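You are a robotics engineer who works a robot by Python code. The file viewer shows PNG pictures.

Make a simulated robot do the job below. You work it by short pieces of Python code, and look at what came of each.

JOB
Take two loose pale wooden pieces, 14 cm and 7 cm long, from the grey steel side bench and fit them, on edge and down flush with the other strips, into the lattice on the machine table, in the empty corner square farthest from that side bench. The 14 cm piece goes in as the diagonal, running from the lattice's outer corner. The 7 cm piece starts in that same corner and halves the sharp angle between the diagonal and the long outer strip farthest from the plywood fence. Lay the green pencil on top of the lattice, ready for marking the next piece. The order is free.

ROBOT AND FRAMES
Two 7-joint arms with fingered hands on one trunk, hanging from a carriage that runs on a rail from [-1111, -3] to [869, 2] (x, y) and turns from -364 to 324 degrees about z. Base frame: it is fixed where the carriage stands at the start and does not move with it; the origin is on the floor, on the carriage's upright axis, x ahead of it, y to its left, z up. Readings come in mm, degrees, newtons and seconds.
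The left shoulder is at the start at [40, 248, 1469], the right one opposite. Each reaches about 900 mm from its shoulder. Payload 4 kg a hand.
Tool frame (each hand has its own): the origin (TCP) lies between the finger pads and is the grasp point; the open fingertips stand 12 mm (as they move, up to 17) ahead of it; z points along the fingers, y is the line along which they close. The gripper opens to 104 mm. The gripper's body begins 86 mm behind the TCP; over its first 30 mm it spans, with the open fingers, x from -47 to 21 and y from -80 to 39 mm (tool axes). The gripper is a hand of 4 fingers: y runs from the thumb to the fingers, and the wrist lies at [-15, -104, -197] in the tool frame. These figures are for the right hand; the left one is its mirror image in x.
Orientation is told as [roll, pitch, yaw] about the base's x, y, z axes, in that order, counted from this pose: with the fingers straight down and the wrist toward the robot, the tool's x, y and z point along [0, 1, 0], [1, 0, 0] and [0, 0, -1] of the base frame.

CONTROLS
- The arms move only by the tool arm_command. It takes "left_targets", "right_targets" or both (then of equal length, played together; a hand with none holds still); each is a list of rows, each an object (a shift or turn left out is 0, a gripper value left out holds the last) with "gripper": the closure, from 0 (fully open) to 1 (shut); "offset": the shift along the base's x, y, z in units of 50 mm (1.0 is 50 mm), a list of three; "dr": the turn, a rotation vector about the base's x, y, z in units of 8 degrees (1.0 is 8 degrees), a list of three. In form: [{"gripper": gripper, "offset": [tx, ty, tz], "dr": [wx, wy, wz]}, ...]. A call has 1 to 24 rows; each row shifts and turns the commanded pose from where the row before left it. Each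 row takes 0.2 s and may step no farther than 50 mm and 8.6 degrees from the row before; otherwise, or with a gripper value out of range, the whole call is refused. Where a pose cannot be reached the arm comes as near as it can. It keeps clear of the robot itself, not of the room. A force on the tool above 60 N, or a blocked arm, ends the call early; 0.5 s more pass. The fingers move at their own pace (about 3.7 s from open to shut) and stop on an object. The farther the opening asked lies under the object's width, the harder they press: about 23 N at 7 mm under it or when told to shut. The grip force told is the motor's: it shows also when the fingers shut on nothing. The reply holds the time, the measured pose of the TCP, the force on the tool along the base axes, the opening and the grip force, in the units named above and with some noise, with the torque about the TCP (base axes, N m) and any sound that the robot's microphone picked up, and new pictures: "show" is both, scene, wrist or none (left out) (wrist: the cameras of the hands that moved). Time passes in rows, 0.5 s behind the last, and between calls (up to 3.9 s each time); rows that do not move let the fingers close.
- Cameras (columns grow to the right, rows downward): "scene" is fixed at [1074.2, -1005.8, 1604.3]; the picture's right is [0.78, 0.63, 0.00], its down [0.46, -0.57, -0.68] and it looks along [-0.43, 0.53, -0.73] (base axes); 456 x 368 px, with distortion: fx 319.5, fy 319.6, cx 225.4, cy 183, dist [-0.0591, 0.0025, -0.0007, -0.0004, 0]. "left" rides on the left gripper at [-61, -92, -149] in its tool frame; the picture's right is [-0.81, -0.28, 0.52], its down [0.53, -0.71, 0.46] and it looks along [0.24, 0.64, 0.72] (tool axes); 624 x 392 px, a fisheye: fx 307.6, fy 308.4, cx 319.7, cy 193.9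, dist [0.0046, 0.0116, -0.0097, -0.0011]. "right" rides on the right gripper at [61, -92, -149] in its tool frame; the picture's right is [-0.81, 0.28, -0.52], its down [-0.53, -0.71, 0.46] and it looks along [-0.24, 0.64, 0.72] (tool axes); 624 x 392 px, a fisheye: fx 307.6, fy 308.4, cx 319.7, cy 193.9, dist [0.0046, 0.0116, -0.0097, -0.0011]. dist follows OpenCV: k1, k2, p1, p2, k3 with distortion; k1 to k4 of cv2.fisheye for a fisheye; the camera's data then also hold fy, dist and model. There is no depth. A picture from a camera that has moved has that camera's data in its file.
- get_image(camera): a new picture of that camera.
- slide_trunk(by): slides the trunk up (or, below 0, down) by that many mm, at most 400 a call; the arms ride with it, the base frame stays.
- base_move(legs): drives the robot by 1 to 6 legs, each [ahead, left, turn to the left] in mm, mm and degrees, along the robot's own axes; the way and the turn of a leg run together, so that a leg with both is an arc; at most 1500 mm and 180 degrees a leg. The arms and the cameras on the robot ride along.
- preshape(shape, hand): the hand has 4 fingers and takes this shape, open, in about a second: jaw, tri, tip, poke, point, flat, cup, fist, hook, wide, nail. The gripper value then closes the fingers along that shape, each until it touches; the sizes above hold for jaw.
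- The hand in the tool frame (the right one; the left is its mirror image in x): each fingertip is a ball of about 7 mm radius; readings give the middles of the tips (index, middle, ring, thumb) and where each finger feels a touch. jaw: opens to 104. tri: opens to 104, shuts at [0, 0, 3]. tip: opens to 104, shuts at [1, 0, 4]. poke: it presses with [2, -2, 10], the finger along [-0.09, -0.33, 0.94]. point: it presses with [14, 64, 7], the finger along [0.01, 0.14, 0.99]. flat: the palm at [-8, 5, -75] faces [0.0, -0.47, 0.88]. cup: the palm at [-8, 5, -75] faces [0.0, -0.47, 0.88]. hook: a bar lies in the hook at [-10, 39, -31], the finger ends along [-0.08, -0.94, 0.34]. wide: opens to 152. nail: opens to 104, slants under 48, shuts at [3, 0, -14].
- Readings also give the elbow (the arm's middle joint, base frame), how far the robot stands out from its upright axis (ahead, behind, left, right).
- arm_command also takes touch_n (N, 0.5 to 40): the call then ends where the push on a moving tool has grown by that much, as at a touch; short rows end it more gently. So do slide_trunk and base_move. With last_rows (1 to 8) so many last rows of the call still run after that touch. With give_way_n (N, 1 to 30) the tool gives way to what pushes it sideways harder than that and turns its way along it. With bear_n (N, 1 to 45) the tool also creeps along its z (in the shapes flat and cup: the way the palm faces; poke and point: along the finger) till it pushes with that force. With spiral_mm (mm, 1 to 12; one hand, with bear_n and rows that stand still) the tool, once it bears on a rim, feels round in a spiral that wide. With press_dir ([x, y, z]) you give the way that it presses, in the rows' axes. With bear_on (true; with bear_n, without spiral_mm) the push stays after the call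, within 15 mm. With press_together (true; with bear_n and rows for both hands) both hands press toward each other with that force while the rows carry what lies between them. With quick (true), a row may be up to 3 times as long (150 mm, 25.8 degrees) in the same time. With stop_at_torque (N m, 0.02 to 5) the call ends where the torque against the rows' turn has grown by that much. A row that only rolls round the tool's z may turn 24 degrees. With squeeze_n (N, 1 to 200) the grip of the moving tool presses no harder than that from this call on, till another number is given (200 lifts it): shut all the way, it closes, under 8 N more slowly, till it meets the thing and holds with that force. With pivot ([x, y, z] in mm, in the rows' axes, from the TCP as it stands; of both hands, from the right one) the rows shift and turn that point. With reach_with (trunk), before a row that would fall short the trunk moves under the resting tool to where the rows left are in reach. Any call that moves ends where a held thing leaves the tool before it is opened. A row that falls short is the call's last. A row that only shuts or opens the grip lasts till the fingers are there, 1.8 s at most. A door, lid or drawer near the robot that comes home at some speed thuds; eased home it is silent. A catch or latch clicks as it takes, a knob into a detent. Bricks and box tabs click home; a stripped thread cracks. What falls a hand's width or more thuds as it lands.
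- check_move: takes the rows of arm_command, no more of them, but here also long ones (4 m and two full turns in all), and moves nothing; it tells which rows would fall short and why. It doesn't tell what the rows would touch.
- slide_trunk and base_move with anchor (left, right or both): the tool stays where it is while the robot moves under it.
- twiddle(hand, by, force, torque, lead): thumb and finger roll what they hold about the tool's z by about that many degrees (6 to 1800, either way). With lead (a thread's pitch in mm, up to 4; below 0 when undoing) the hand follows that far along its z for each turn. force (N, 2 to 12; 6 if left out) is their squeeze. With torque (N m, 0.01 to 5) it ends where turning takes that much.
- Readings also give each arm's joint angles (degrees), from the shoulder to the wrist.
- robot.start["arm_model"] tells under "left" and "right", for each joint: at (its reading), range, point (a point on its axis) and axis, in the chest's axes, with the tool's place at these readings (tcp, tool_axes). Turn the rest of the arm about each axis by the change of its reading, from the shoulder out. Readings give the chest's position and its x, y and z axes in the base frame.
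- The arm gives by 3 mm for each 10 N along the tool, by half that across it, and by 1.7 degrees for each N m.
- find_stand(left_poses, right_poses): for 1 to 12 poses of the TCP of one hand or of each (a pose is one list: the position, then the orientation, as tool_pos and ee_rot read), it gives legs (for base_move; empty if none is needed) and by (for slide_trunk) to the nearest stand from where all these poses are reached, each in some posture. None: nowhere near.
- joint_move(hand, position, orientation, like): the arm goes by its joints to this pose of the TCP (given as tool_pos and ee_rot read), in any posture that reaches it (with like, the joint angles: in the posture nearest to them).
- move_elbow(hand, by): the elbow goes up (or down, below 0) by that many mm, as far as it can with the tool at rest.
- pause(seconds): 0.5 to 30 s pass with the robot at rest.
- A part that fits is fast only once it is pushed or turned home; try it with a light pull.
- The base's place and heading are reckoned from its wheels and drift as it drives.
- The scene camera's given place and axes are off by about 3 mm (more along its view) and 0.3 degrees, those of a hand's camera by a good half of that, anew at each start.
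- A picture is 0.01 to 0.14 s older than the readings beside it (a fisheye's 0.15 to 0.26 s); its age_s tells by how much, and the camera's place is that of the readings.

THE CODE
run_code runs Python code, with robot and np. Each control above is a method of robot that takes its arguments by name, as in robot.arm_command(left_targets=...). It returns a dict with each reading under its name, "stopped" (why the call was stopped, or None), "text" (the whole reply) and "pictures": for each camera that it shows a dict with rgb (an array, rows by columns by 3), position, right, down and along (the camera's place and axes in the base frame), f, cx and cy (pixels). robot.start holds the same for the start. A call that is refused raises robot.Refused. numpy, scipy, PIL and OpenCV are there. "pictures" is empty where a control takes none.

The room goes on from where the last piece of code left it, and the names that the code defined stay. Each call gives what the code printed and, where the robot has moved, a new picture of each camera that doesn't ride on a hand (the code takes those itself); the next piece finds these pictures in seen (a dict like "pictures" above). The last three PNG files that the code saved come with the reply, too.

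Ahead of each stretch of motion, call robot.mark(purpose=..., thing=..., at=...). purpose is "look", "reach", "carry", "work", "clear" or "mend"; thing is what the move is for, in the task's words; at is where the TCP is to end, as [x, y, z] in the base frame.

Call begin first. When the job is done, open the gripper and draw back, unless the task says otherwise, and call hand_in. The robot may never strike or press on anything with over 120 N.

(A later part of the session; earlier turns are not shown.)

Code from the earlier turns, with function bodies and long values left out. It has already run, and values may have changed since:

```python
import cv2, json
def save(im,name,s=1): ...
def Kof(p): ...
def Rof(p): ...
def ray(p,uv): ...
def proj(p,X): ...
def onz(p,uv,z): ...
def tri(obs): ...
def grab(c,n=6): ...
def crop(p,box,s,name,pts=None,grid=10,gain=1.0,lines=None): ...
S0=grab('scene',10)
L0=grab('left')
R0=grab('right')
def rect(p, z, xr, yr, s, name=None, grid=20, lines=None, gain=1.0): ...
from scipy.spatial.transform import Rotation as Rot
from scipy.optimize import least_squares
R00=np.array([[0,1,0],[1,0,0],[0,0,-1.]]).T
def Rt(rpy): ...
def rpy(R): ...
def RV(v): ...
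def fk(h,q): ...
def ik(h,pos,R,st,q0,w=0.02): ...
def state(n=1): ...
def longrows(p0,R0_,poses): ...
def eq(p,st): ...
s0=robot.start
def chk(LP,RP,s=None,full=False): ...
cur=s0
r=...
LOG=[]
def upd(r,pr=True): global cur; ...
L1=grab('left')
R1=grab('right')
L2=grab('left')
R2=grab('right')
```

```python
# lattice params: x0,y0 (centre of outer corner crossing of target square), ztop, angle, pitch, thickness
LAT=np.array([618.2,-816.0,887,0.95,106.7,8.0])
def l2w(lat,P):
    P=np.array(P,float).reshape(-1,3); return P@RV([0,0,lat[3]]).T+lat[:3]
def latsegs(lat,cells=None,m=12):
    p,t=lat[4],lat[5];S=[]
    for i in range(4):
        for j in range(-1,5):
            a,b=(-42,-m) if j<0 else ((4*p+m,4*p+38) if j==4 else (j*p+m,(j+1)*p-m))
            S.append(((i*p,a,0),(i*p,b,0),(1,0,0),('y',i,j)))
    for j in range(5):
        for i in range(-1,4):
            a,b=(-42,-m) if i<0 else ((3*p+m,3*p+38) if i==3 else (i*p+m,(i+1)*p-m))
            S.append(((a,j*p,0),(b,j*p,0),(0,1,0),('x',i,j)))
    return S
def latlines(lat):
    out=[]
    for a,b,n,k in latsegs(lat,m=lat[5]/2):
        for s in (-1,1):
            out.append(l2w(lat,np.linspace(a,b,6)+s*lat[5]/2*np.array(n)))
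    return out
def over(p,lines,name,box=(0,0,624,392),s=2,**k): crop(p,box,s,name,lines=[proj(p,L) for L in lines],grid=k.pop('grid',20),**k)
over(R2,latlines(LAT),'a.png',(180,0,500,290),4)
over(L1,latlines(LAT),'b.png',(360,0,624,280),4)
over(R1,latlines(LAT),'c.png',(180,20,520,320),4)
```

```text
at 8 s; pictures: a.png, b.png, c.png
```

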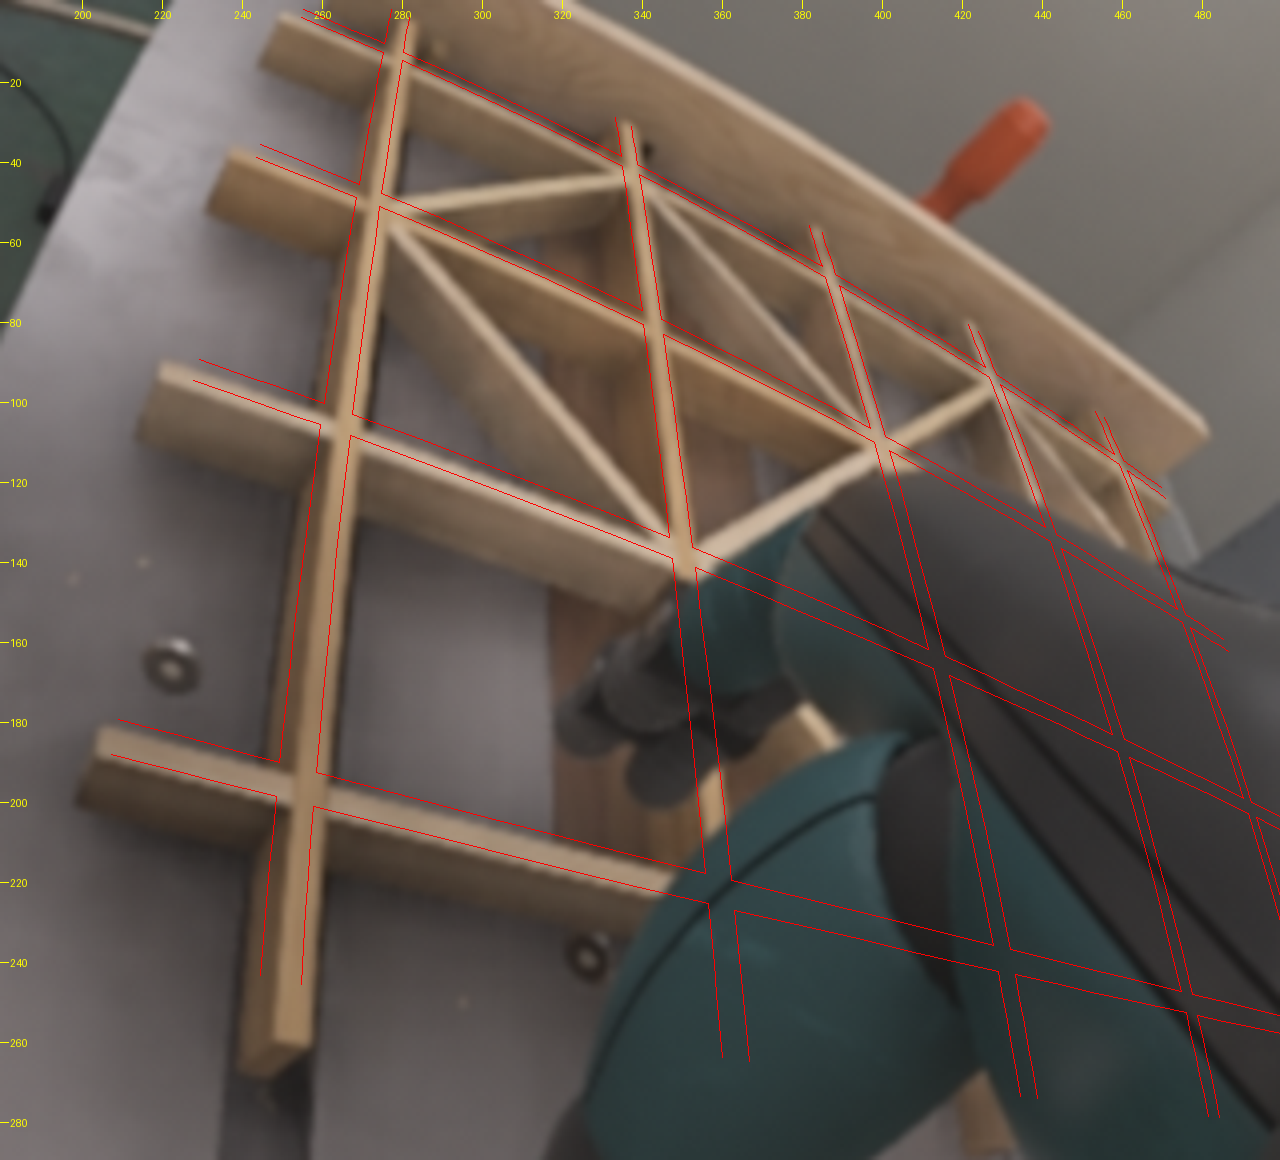

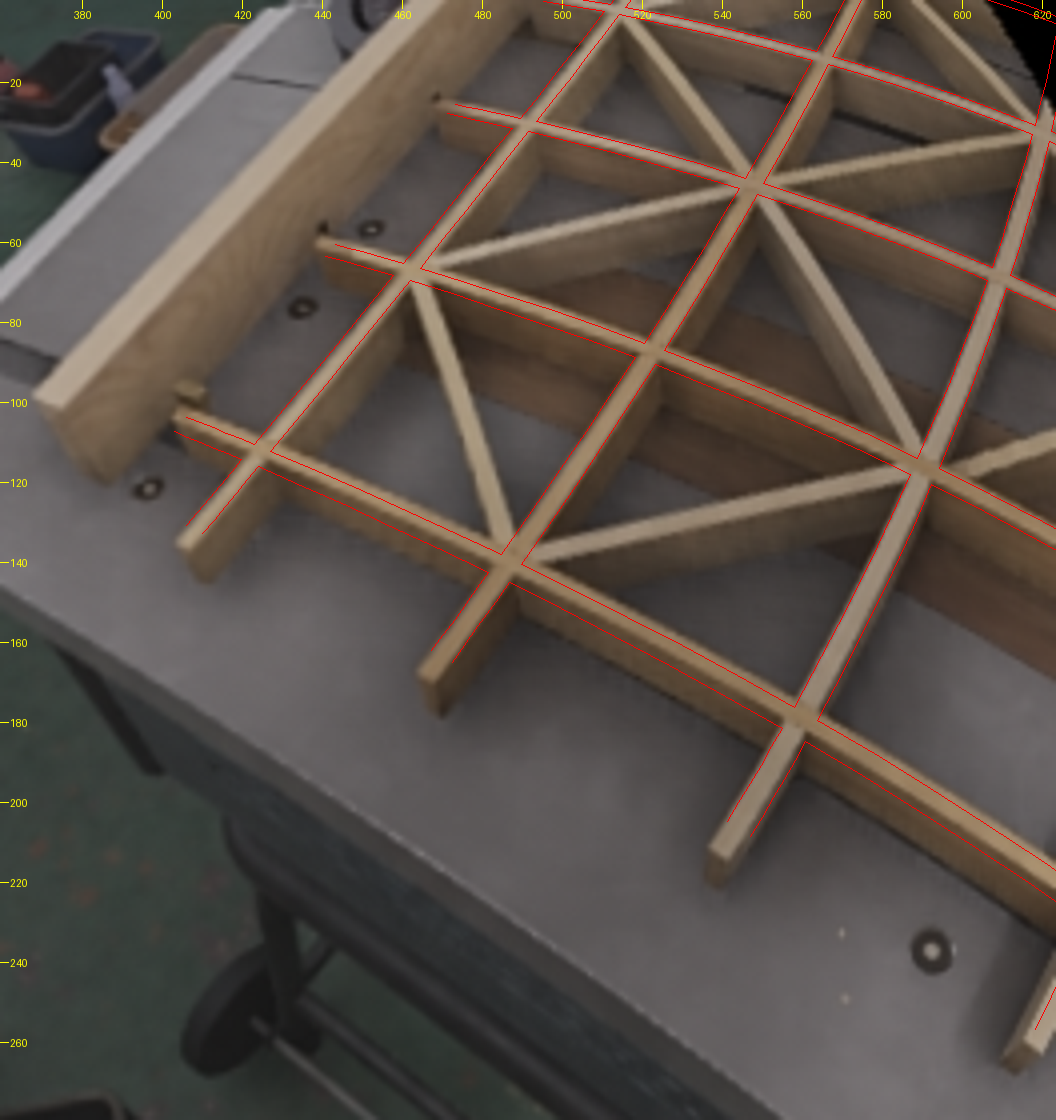

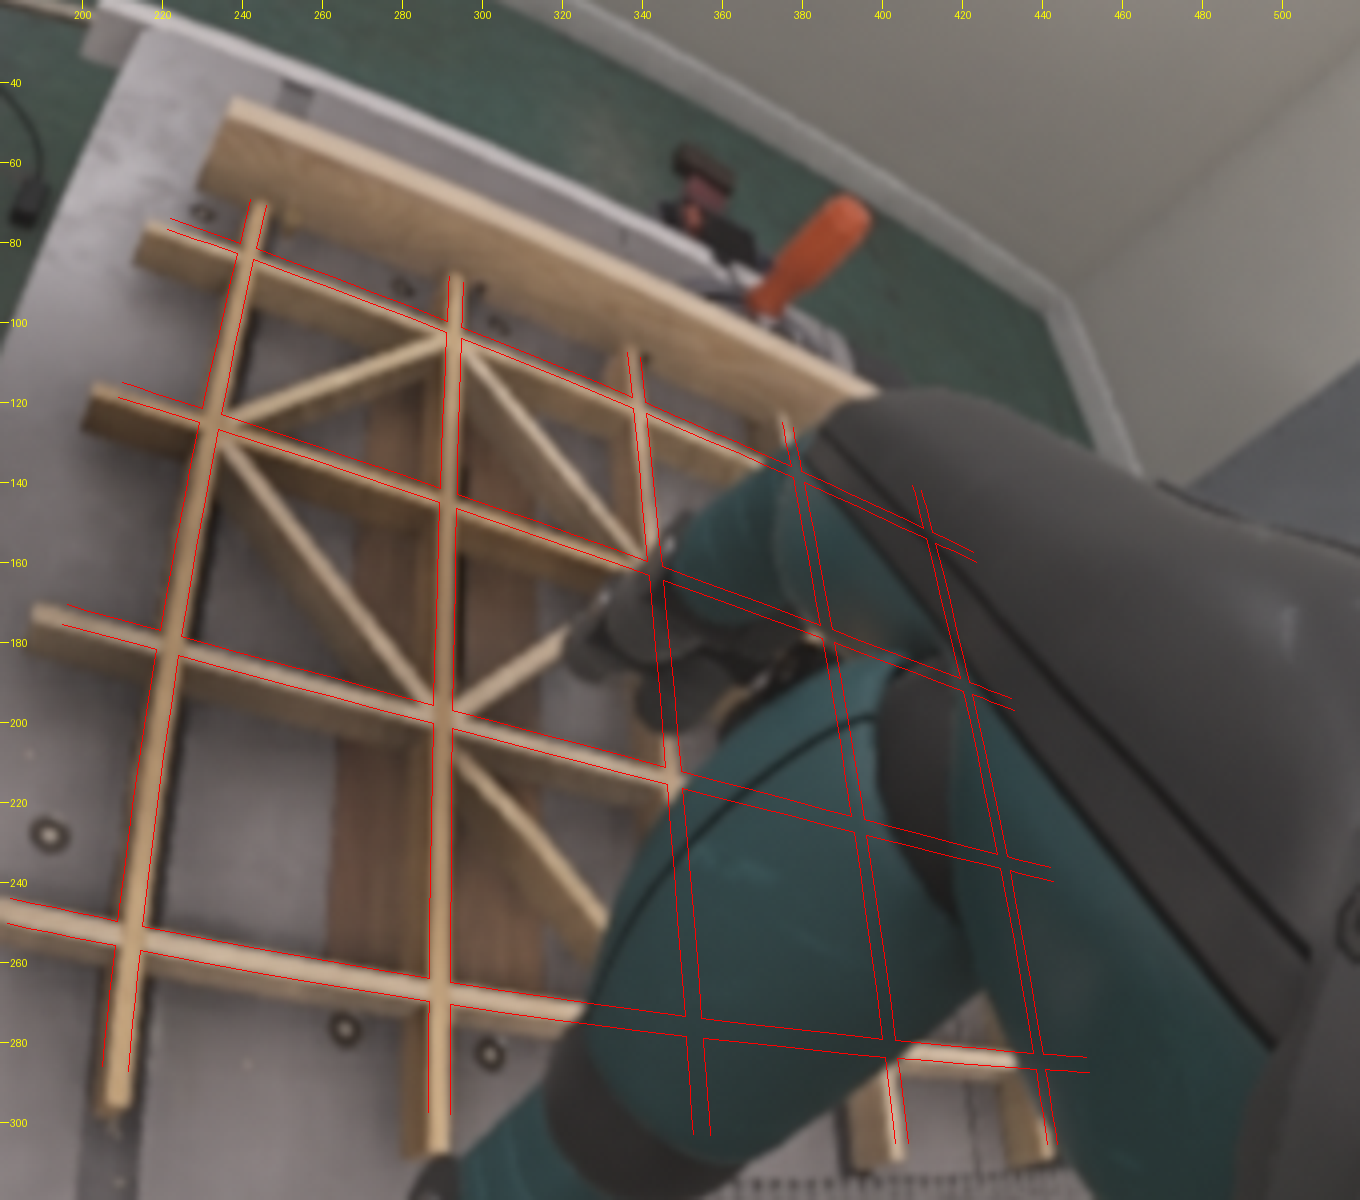

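```python
from scipy.ndimage import map_coordinates, gaussian_filter1d
def chan(p):
    a=p['rgb'].astype(float); return a[...,0]*1.3+a[...,1]*0.3-a[...,2]*0.6
HM=np.zeros((392,624),np.uint8)
cv2.fillPoly(HM,[np.array([[312,175],[345,143],[390,113],[430,115],[500,143],[552,172],[600,145],[624,145],[624,392],[480,392],[480,345],[440,318],[420,268],[365,325],[290,368],[262,362],[262,325],[310,285],[328,235],[335,205],[312,195]])],1)
def handmask(h):
    return HM if h=='right' else np.roll(HM[:,::-1],16,1)|(np.arange(624)<20)[None,:].astype(np.uint8)
def samp(img,uv): return map_coordinates(img,[uv[:,1],uv[:,0]],order=3,mode='nearest',prefilter=False)
from scipy.ndimage import spline_filter
def prep(p):
    if 'sp' not in p: p['sp']=spline_filter(chan(p))
    return p['sp']
def profile(p,a,b,n,ss,N=14):
    P=np.linspace(a,b,N)[:,None,:]+ss[None,:,None]*np.array(n)
    uv=proj(p,P.reshape(-1,3)); return samp(prep(p),uv).reshape(N,-1).mean(0),uv
def peak(ss,g,lo,hi):
    m=np.where((ss>=lo)&(ss<=hi))[0]; i=m[np.argmax(g[m])]
    if i in (m[0],m[-1]): return None
    j=i
    while j>0 and g[j]>0.6*g[i]: j-=1
    k=i
    while k<len(g)-1 and g[k]>0.6*g[i]: k+=1
    w=np.maximum(g[j:k+1]-0.6*g[i],0)
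    if w.sum()<=0: return None
    return (w*ss[j:k+1]).sum()/w.sum()
def measlat(p,h,lat,mask=None,skip=()):
    out=[];ss=np.arange(-10,10.01,0.1);t=lat[5];H,W=p['rgb'].shape[:2]
    if mask is None and h!='scene': mask=handmask(h)
    for a,b,n,k in latsegs(lat,m=18):
        if k in skip: continue
        a=np.array(a);b=np.array(b);ns=3 if np.linalg.norm(b-a)>50 else 1
        for q in range(ns):
            a1=a+(b-a)*q/ns;b1=a+(b-a)*(q+1)/ns
            A,B=l2w(lat,[a1,b1]);nw=RV([0,0,lat[3]])@np.array(n)
            if (A-p['position'])@p['along']<20: continue
            pr,uv=profile(p,A,B,nw,ss)
            if uv.min()<1 or uv[:,0].max()>W-2 or uv[:,1].max()>H-2: continue
            if h!='scene' and np.hypot(uv[:,0]-320,uv[:,1]-194).max()>335: continue
            if mask is not None and mask[uv[:,1].astype(int),uv[:,0].astype(int)].any(): continue
            g=gaussian_filter1d(pr,2,order=1)*10
            e0=peak(ss,g,-t/2-3.8,-t/2+3.8);e1=peak(ss,-g,t/2-3.8,t/2+3.8)
            if e0 is None or e1 is None: continue
            M=(A+B)/2;u0,u1,uc=proj(p,[M+nw*e0,M+nw*e1,M+nw*(e0+e1)/2])
            out.append(dict(k=k,a=a1,b=b1,n=np.array(n),uv=uc,w=e1-e0,wpx=np.linalg.norm(u1-u0),c=(e0+e1)/2))
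    return out
def adj(p,d):
    # d: shift (camera axes, mm), turn (camera axes, deg)
    q=dict(p);R=Rof(p);U,_,Vt=np.linalg.svd(R);R=U@Vt
    q['position']=p['position']+R.T@d[:3];R2=RV(d[3:6]).T@R
    q['right'],q['down'],q['along']=R2;return q
def lres(p,lat,ms):
    A=l2w(lat,[m['a'] for m in ms]);B=l2w(lat,[m['b'] for m in ms]);d=ray(p,[m['uv'] for m in ms])
    N=np.cross(A-p['position'],B-p['position']);N/=np.linalg.norm(N,axis=1)[:,None]
    return (N*d).sum(1)*p['f']
def bundle(V,lat0):
    def un(x): return np.r_[x[:5],lat0[5]],{'scene':x[5:11],'left':x[11:17],'right':x[17:23]},x[23:].reshape(-1,6)
    def f(x):
        lat,C,E=un(x);r=[]
        for (p,h,ms),e in zip(V,E):
            r.append(lres(adj(p,C[h]+e),lat,ms)/0.25); r.append(e/np.array([.3,.3,.3,.04,.04,.04]))
        r.append(C['scene']/np.array([4,4,6,.3,.3,.3]))
        for h in('left','right'): r.append(C[h]/np.array([1.2,1.2,2,.15,.15,.15]))
        return np.concatenate(r)
    s=least_squares(f,np.r_[lat0[:5],np.zeros(18+6*len(V))],loss='soft_l1')
    lat,C,E=un(s.x);sd=np.sqrt(np.diag(np.linalg.inv(s.jac.T@s.jac)))
    with np.printoptions(precision=2):
        print('lat',lat,'sd',sd[:5]);print(C);print('sd',sd[5:23])
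        for (p,h,ms),e in zip(V,E): 
            r=lres(adj(p,C[h]+e),lat,ms);print(h,len(ms),'rms',r.std().round(2),'med',np.median(abs(r)).round(2),e,'w',np.median([m['w'] for m in ms if m['wpx']>5] or [0]).round(2))
    return lat,C,E
V=[(p,h,measlat(p,h,LAT)) for p,h in [(S0,'scene'),(L1,'left'),(L2,'left'),(R1,'right'),(R2,'right')]]
lat,CAL,E=bundle(V,LAT)
V=[(p,h,measlat(adj(p,CAL[h]+e),h,lat)) for (p,h,_),e in zip(V,E)]
lat,CAL,E=bundle(V,lat)
```

```text
Traceback (most recent call last):
  File "code11", line 73, in <module>
    lat,CAL,E=bundle(V,LAT)
              ~~~~~~^^^^^^^
  File "code11", line 66, in bundle
    lat,C,E=un(s.x);sd=np.sqrt(np.diag(np.linalg.inv(s.jac.T@s.jac)))
                                       ~~~~~~~~~~~~~^^^^^^^^^^^^^^^
numpy.linalg.LinAlgError: Singular matrix
at 8 s; pictures: none, as the robot has not moved
```

```python
for p,h,ms in V: 
    print(h,len(ms),np.round([m['c'] for m in ms][:12],1),np.round([m['w'] for m in ms][:12],1),lres(p,LAT,ms)[:8], np.abs(lres(p,LAT,ms)).max())
print(np.linalg.det(Rof(S0)),np.linalg.det(Rof(L1)),np.linalg.det(Rof(R1)))
```

```text
scene 110 [-0.2 -0.2  0.2 -0.   0.   0.  -0.   0.  -0.1 -0.1 -0.3 -0.1] [7.6 7.6 6.9 7.4 7.4 7.3 7.9 7.7 7.5 7.9 7.6 7.8] [-0.1 -0.1  0.1 -0.  -0.  -0.  -0.  -0. ] 0.5086349442955368
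left 51 [-0.3 -0.   0.1  0.3  0.6  0.8  0.9  1.2 -2.1 -1.7 -1.6 -1.5] [7.2 7.2 7.1 7.1 7.2 7.1 7.1 7.1 7.3 7.4 7.1 7.2] [-0.2  0.   0.1  0.2  0.5  0.6  0.7  1. ] 1.8687442792387432
left 8 [ 1.1  1.3  1.6 -0.3 -0.2  0.3 -1.2 -0.7] [7.  7.  7.  7.2 7.1 7.  7.2 7.3] [ 1.1  1.3  2.  -0.2 -0.1  0.3 -0.5 -0.3] 2.0072327630987448
right 34 [-0.2 -0.2 -0.2 -0.2 -2.  -1.9 -1.8 -1.8 -1.9 -2.   3.4  1.5] [7.6 7.4 7.5 7.4 7.6 7.8 7.7 7.7 7.5 7.3 8.4 8.6] [-0.2 -0.2 -0.2 -0.2 -1.1 -1.1 -1.1 -1.1] 1.3152673524572642
right 17 [-2.  -1.9 -1.7  2.1  1.9  0.8  0.4  0.6  0.6 -1.2 -1.3 -1.3] [ 7.2  7.1  7.1  8.9 10.6  8.3  8.5  8.7  7.6  7.4  7.5  7.3] [-1.9 -2.  -1.9 -0.5 -0.4 -0.3 -0.1 -0.2] 3.7616284094919568
0.9999555006169998 0.9999457109090001 1.0001477376399996
at 8 s; pictures: none, as the robot has not moved
```

```python
def lres(p,lat,ms):
    P=lat[4]
    A=l2w(lat,[(m['k'][1]*P,m['k'][2]*P,0) for m in ms]);B=l2w(lat,[((m['k'][1]+(m['k'][0]=='x'))*P,(m['k'][2]+(m['k'][0]=='y'))*P,0) for m in ms]);d=ray(p,[m['uv'] for m in ms])
    N=np.cross(A-p['position'],B-p['position']);N/=np.linalg.norm(N,axis=1)[:,None]
    return (N*d).sum(1)*p['f']
LAT[5]=7.1
V=[(p,h,measlat(p,h,LAT)) for p,h in [(S0,'scene'),(L1,'left'),(L2,'left'),(R1,'right'),(R2,'right')]]
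lat,CAL,E=bundle(V,LAT)
V=[(p,h,measlat(adj(p,CAL[h]+e),h,lat)) for (p,h,_),e in zip(V,E)]
lat,CAL,E=bundle(V,lat)
```

```text
lat [ 618.17 -817.59  884.77    0.76  106.12    7.1 ] sd [1.71 2.13 1.67 0.11 0.36]
{'scene': array([-0.88, -0.2 ,  3.6 , -0.24, -0.02,  0.09]), 'left': array([ 0.91,  0.6 , -0.04, -0.08,  0.03, -0.11]), 'right': array([ 0.3 , -1.79, -0.34, -0.14,  0.12, -0.03])}
sd [2.29 2.08 3.34 0.1  0.11 0.11 1.39 1.13 1.42 0.09 0.09 0.1  1.04 1.62 1.4  0.13 0.12 0.11]
scene 110 rms 0.03 med 0.02 [-0.   -0.    0.01 -0.   -0.    0.  ] w 0.0
left 54 rms 0.04 med 0.02 [-0.13 -0.12  0.09  0.   -0.02 -0.02] w 7.09
left 8 rms 0.07 med 0.07 [ 0.2   0.17 -0.09 -0.01  0.02  0.01] w 7.04
right 33 rms 0.11 med 0.06 [ 0.52  0.17  0.02 -0.03  0.07  0.  ] w 7.74
right 19 rms 0.09 med 0.05 [-0.41 -0.3  -0.03  0.02 -0.04 -0.  ] w 7.27
lat [ 618.13 -817.8   884.21    0.75  106.15    7.1 ] sd [1.61 2.19 1.63 0.11 0.37]
{'scene': array([-1.06,  0.22,  3.6 , -0.24, -0.02,  0.1 ]), 'left': array([ 0.53,  0.9 ,  0.3 , -0.12,  0.04, -0.1 ]), 'right': array([ 0.63, -1.21, -0.33, -0.08,  0.03,  0.05])}
sd [2.19 2.09 3.39 0.1  0.11 0.1  1.15 1.25 1.4  0.09 0.08 0.09 1.16 1.34 1.38 0.08 0.08 0.09]
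scene 110 rms 0.03 med 0.02 [-0.01  0.    0.01 -0.   -0.    0.  ] w 0.0
left 58 rms 0.03 med 0.03 [ 0.07 -0.4   0.04  0.02  0.01 -0.01] w 7.14
left 15 rms 0.08 med 0.07 [-0.04  0.9  -0.04 -0.03 -0.    0.  ] w 7.11
right 48 rms 0.1 med 0.07 [ 0.92  0.19  0.07 -0.04  0.06  0.02] w 7.82
right 52 rms 0.06 med 0.04 [-0.45 -0.3  -0.08  0.03 -0.05 -0.01] w 7.45
at 8 s; pictures: none, as the robot has not moved
```

```python
LAT=lat.copy()
from scipy.interpolate import CubicSpline, PchipInterpolator
from scipy.spatial.transform import RotationSpline, Slerp
def pose(h,s=None):
    s=s or cur; return np.array(s[h+'_tool_pos'],float),Rt(s[h+'_ee_rot'])
def curve(start,way):
    Ps=np.array([start[0]]+[w[0] for w in way],float);Rs=Rot.from_matrix([start[1]]+[w[1] for w in way])
    d=np.maximum(np.linalg.norm(np.diff(Ps,axis=0),axis=1)/50,np.degrees((Rs[1:]*Rs[:-1].inv()).magnitude())/8.6)+1e-6
    u=np.r_[0,np.cumsum(d)];uu=np.linspace(0,u[-1],400)
    P=PchipInterpolator(u,Ps)(uu);R=Slerp(u,Rs)(uu) if len(u)<3 else RotationSpline(u,Rs)(uu)
    ds=np.maximum(np.linalg.norm(np.diff(P,axis=0),axis=1)/50,np.degrees((R[1:]*R[:-1].inv()).magnitude())/8.6)+1e-9
    return np.r_[0,np.cumsum(ds)],P,R
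def prof(n,ease=(2,3)):
    v=np.minimum(1,np.minimum((np.arange(n)+1)/(ease[0]+1),(n-np.arange(n))/(ease[1]+1)));return np.r_[0,np.cumsum(v)]/v.sum()
def mkrows(start,way,n=None,g=None,v=0.9,ease=(2,3)):
    s,P,R=curve(start,way)
    if n is None:
        n=2
        while np.diff(prof(n,ease)).max()*s[-1]>v: n+=1
    t=np.clip(prof(n,ease)*s[-1],0,s[-1])
    Pp=np.array([np.interp(t,s,P[:,i]) for i in range(3)]).T;Rr=Slerp(s,R)(t)
    rows=[]
    for i in range(n):
        row={'offset':[float(x) for x in (Pp[i+1]-Pp[i])/50],'dr':[float(x) for x in np.degrees((Rr[i+1]*Rr[i].inv()).as_rotvec())/8]}
        if g is not None: row['gripper']=float(g)
        rows.append(row)
    return rows
def still(n,g=None): return [({'offset':[0,0,0]} if g is None else {'offset':[0,0,0],'gripper':float(g)}) for i in range(n)]
def G(w): return float(np.clip(1-w/104,0,1))
def brief(r=None,hs=('left','right')):
    r=r or cur
    print('t',r['time_s'],'stopped',r['stopped'])
    std=set(robot.start.keys())
    for k in r:
        if k not in std: print(' ',k,':',r[k])
    for h in hs:
        print(h,*[f"{k}={r[h+'_'+k]}" for k in ['tool_pos','ee_rot','contact_force','torque','width','grasp_force','fingertips','joint angles']])
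def check(**kw): print('\n'.join(l for l in robot.check_move(**kw)['text'].split('\n') if 'fingertips' not in l))
rr=mkrows(pose('right'),[([640,-320,930],Rt([0,0,-16])),([668,-100,880],Rt([0,0,-7])),([645,131,832],Rt([0,0,0]))],g=G(32))
lr=mkrows(pose('left'),[([815,-20,900],Rt([0,0,-9])),([825,105,880],Rt([0,0,0]))],n=len(rr)-4,g=G(38))+still(4)
print(len(rr));check(left_targets=lr,right_targets=rr)
print([robot.get_image(camera='right')['pictures']['right']['position'] for i in range(4)])
```

```text
16
every row is in reach
[array([ 484.4, -325.1, 1091.7]), array([ 484.4, -325.1, 1091.7]), array([ 484.4, -325.1, 1091.7]), array([ 484.4, -325.1, 1091.7])]
at 8 s; pictures: scene
```

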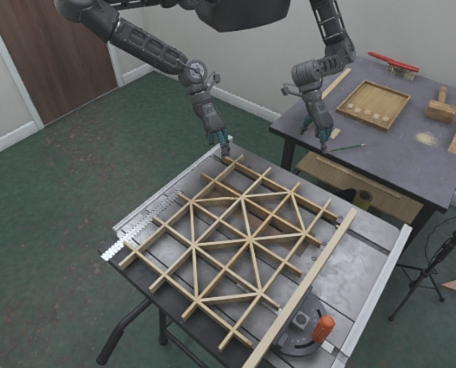

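```python
robot.mark(purpose='reach',thing='14 cm piece',at=[645,131,783])
upd(robot.arm_command(left_targets=lr,right_targets=rr),False);brief()
L3=grab('left');R3=grab('right');c3=cur
save(L3['rgb'],'a.png',2);save(R3['rgb'],'b.png',2)
```

```text
t 11.5 stopped None
  left joints allow a turn about the tool's z of : [250.0, -50.0]
  right joints allow a turn about the tool's z of : [0.0, -90.0]
left tool_pos=[825.9, 104.7, 880.5] ee_rot=[-0.4, 0.0, -0.2] contact_force=[0.6, 0.0, -0.9] torque=[-0.02, -0.03, -0.02] width=37.8 grasp_force=0.0 fingertips=[[-1.8, 26.0, -14.2], [9.4, -4.0, -46.0], [25.3, -6.9, -55.4], [-1.3, -27.4, -15.0]] joint angles=[7.7, 57.7, -44.9, 126.9, 7.2, -76.6, 80.0]
right tool_pos=[644.8, 129.6, 831.0] ee_rot=[-0.2, -0.1, -0.3] contact_force=[-0.1, -0.9, -0.3] torque=[-0.01, -0.06, -0.02] width=31.8 grasp_force=0.0 fingertips=[[9.2, 22.9, 4.2], [-8.9, 22.6, 3.8], [-24.7, -7.6, -54.5], [-0.5, -23.7, 2.9]] joint angles=[17.6, -7.0, -88.7, 90.6, -17.3, -85.3, 70.3]
at 11 s; pictures: scene, a.png, b.png
```

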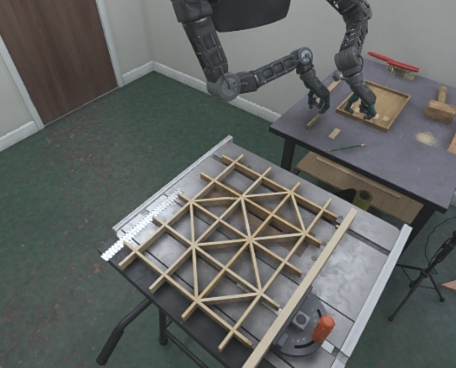

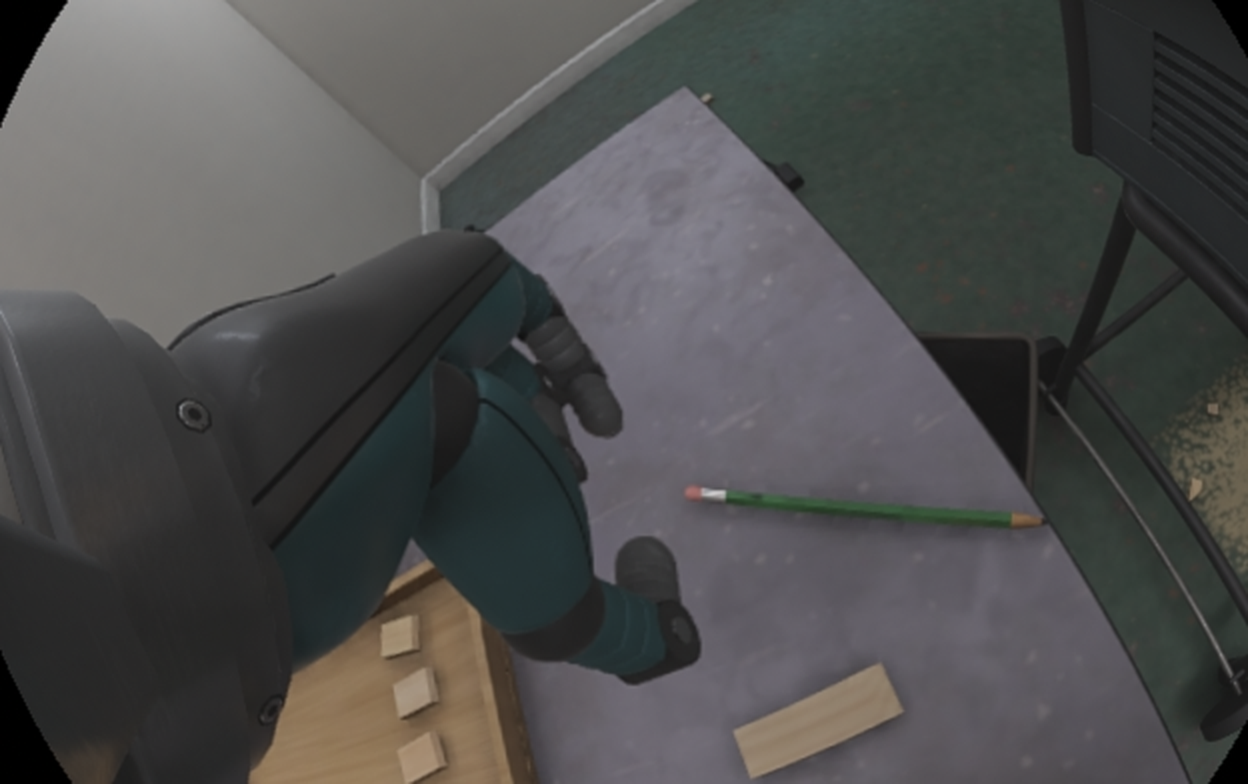

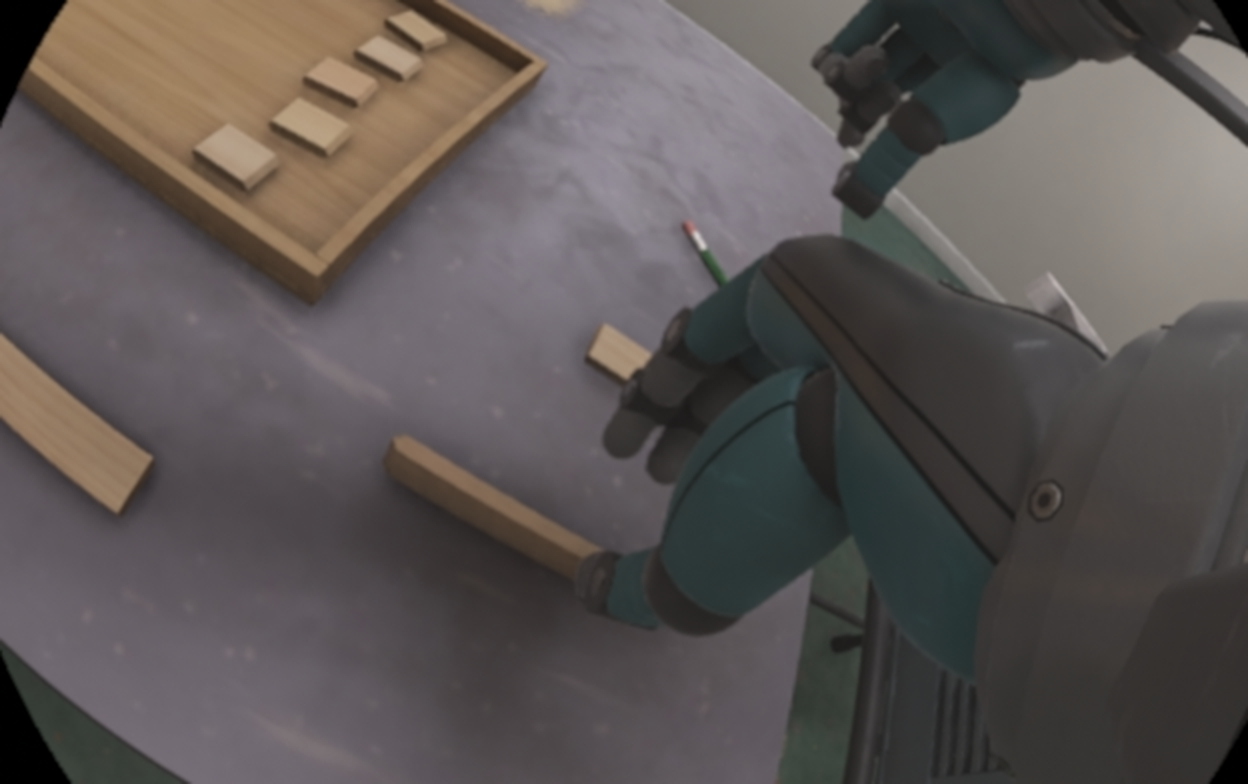

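```python
crop(R3,(180,150,340,300),7,'a.png',gain=1.4)
crop(L3,(355,320,465,392),11,'b.png',gain=1.4)
crop(L3,(330,230,535,280),6,'c.png',gain=1.4)
```

```text
at 11 s; pictures: a.png, b.png, c.png
```

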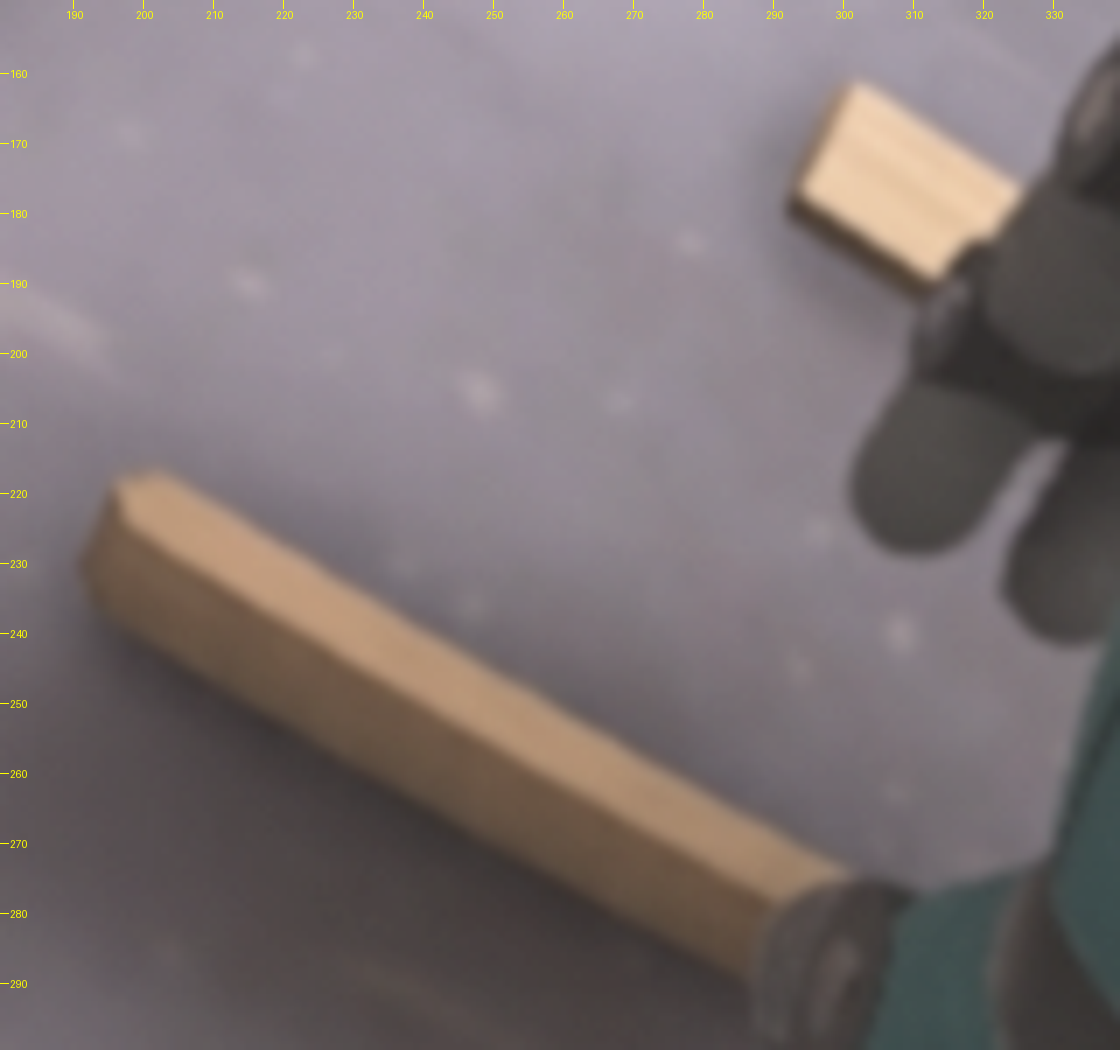

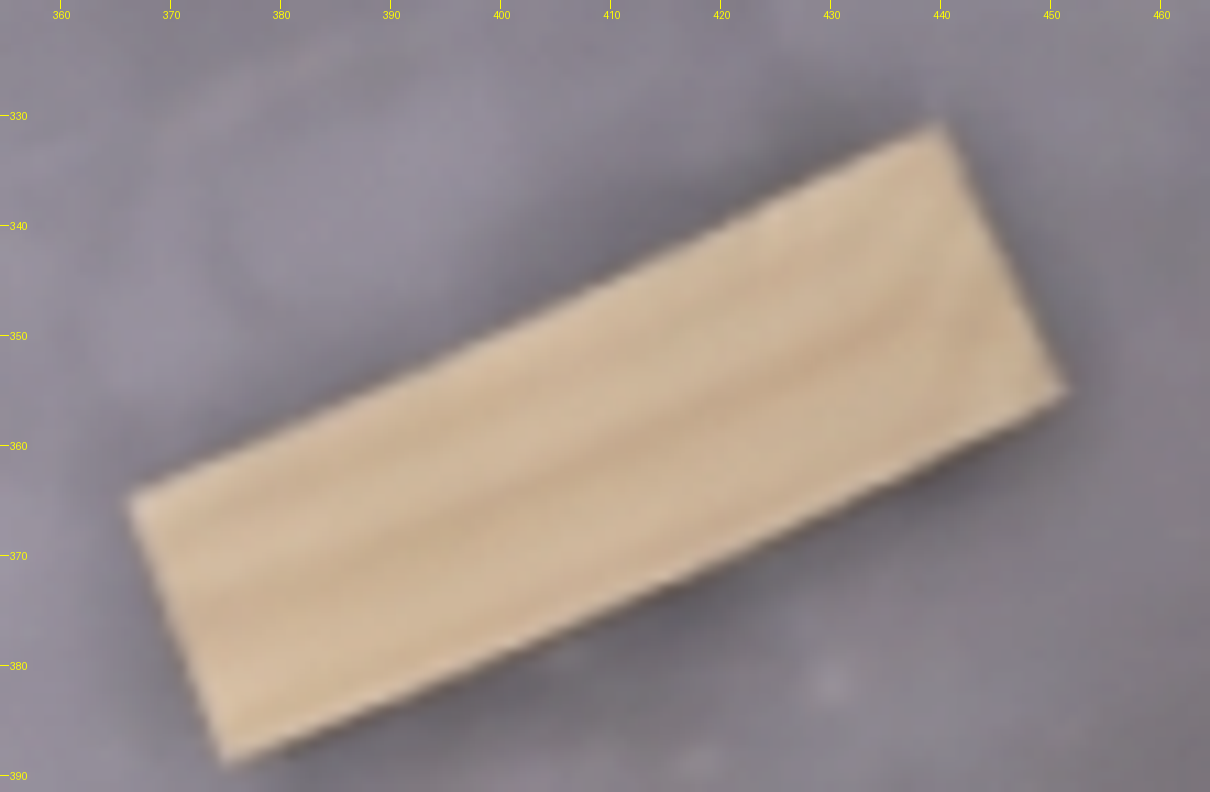

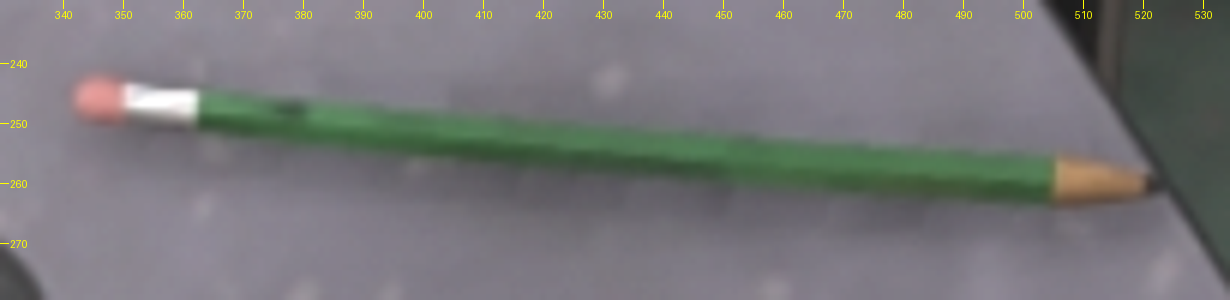

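```python
def cal(p,h): return adj(p,CAL[h])
S0c=cal(S0,'scene');L0c=cal(L0,'left');R0c=cal(R0,'right');L3c=cal(L3,'left');R3c=cal(R3,'right');L2c=cal(L2,'left');L1c=cal(L1,'left')
T={
'Lnear_top':[(S0c,(306.8,124.7)),(L0c,(335.7,234.2)),(R0c,(132,70.5))],
'Lfar_top':[(S0c,(321.8,110.3)),(R0c,(90,43)),(R3c,(195.7,218.3))],
'S_a':[(S0c,(327.7,136)),(L0c,(320,202)),(R0c,(154.5,54.7)),(L3c,(451.7,355.3))],
'S_b':[(S0c,(333,138.7)),(L0c,(316.8,194.3)),(R0c,(160.7,50)),(L3c,(440,330.4))],
'S_c':[(R3c,(301.7,160.8)),(L3c,(366.2,364.8))],
'S_d':[(R3c,(293.7,176.8)),(L3c,(375,389))],
'ferrule':[(L3c,(362.5,247.5)),(R3c,(351.7,125)),(L2c,(203,380))],
'green':[(L3c,(505.3,259.4)),(L0c,(343,165.5)),(R0c,(189.7,59.7)),(S0c,(330.7,150))],
}
for k,o in T.items(): print(k,*tri(o))
for z in (786,788,790):
    print(z,onz(R3c,[(195.7,218.3),(202,216.3),(197.5,223.5),(300,273.7),(291,279)],z).ravel(), onz(R3c,[(190.3,229.5)],z-24))
rect(R3c,788,(615,675),(100,215),9,'a.png',10,gain=1.4)
rect(L3c,770,(720,790),(60,160),9,'b.png',10,gain=1.4)
# strip height
L2e=adj(L2,CAL['left']+E[2])
crop(L2,(425,60,590,150),8,'c.png',gain=1.4,lines=[proj(L2e,l2w(LAT,np.linspace((i*LAT[4]-3.5,4*LAT[4]+5,-h),(i*LAT[4]-3.5,4*LAT[4]+40,-h),5))) for i in (1,2) for h in (0,24)])
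```

```text
Lnear_top [648.2  62.8 786.4] [array([ 0.1, -0.1]), array([ 0.2, -0.1]), array([-0.2,  0.1])]
Lfar_top [647.8 202.8 785.3] [array([ 0.2, -0.1]), array([-0.5,  0.4]), array([ 1.5, -0.1])]
S_a [744.9  75.9 766.7] [array([ 0.3, -0. ]), array([ 0.2, -0. ]), array([0.1, 0.1]), array([0.3, 1. ])]
S_b [769.1  76.8 765.3] [array([ 0.3, -0.3]), array([ 0.1, -0.6]), array([-0. ,  0.8]), array([-0.5,  0.9])]
S_c [769.7 148.1 765.6] [array([0.1, 0.4]), array([-0.4, -0.1])]
S_d [746.  148.3 765.3] [array([0.2, 0.5]), array([-0.5, -0.1])]
ferrule [876.5 109.7 763.9] [array([0.6, 1.2]), array([-0.1, -0.1]), array([-0.5, -0.7])]
green [793.3   1.9 767.7] [array([-2. ,  1.5]), array([ 0. , -0.6]), array([0.5, 0.8]), array([-0. , -0.3])]
786 [646.8 203.6 786.  650.7 200.6 786.  644.2 200.6 786.  650.8 117.6 786.  643.4 122.8 786. ] [[647.7 203.8 762. ]]
788 [645.9 203.5 788.  649.7 200.5 788.  643.2 200.6 788.  649.8 118.3 788.  642.5 123.5 788. ] [[646.8 203.7 764. ]]
790 [644.9 203.4 790.  648.8 200.4 790.  642.3 200.5 790.  648.8 119.1 790.  641.6 124.3 790. ] [[646.  203.6 766. ]]
at 11 s; pictures: a.png, b.png, c.png
```

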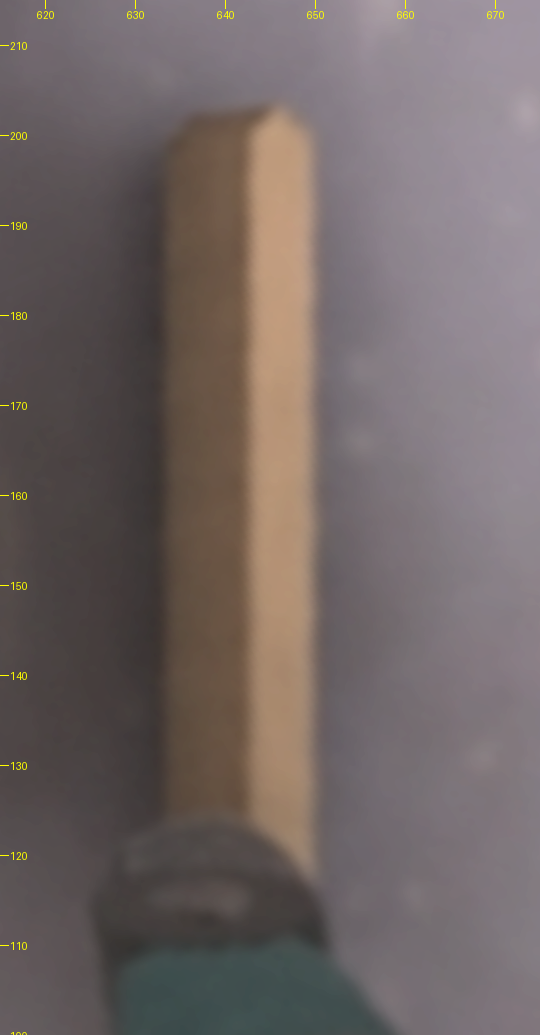

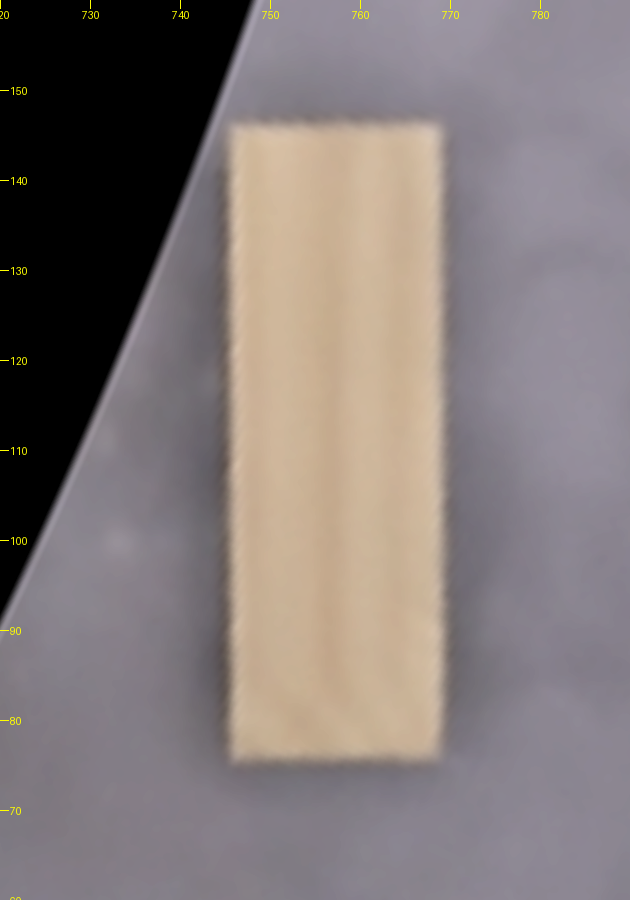

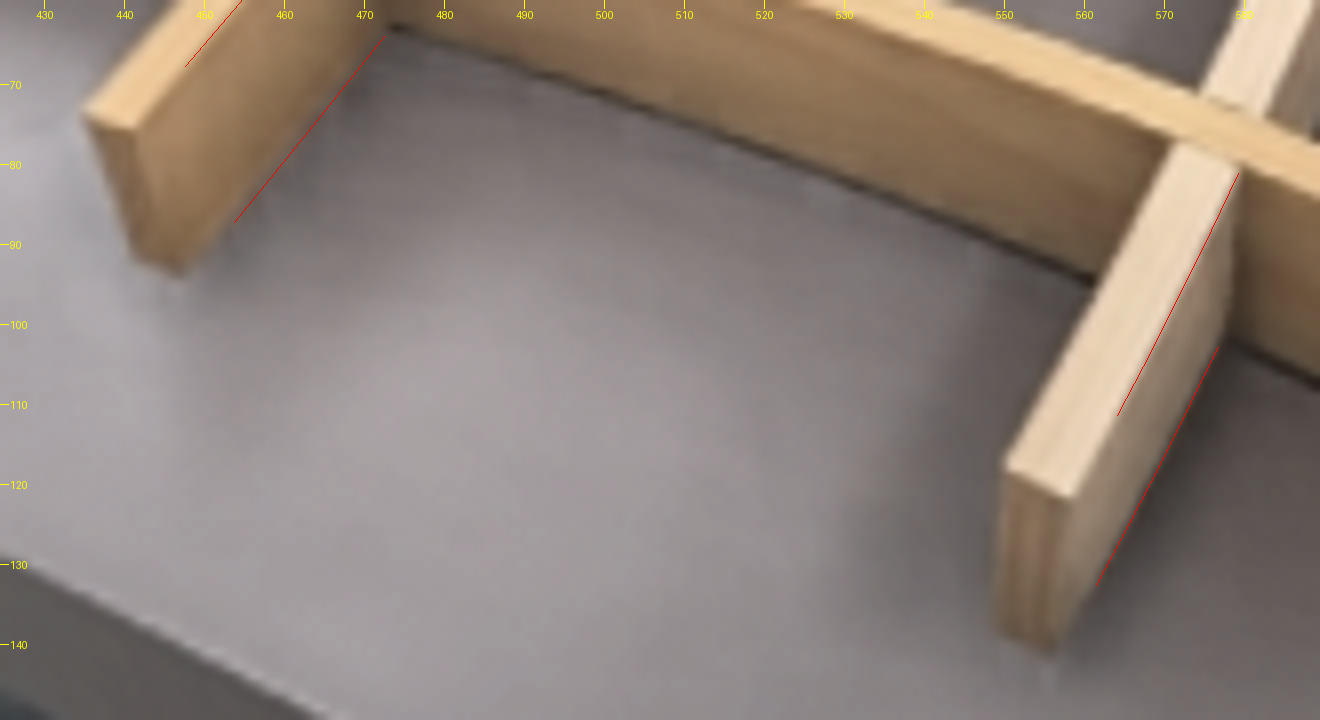

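```python
robot.mark(purpose='reach',thing='14 cm piece',at=[647.5,133.3,779.5])
rr=mkrows(pose('right'),[([647.5,133,805],Rt([0,0,0])),([647.5,133.3,779.5],Rt([0,0,0]))],n=5,g=G(20),ease=(1,2))
upd(robot.arm_command(right_targets=rr+still(2,1.0),squeeze_n=16),False);brief(hs=['right'])
R4=grab('right');c4=cur
crop(R4,(150,150,450,350),4,'a.png',gain=1.3,grid=20)
```

```text
t 15.1 stopped None
  left_mean force : [0.08, 0.3, 0.02]
  right_mean force : [-0.43, -0.1, 0.77]
  right_touch : [[9.0, 2.6, 2.7], [-7.4, 1.9, 2.7], None, [0.3, -4.0, 1.9]]
  right joints allow a turn about the tool's z of : [0.0, -120.0]
right tool_pos=[647.8, 135.0, 780.9] ee_rot=[0.1, 0.4, 0.3] contact_force=[0.2, -0.9, 0.8] torque=[-0.02, 0.0, -0.01] width=4.4 grasp_force=16.1 fingertips=[[7.8, 7.3, 4.6], [-8.5, 6.7, 3.3], [-25.0, -6.6, -61.7], [0.8, -10.1, 1.2]] joint angles=[21.8, -8.0, -94.4, 81.7, -13.3, -78.6, 78.0]
at 15 s; pictures: scene, a.png
```

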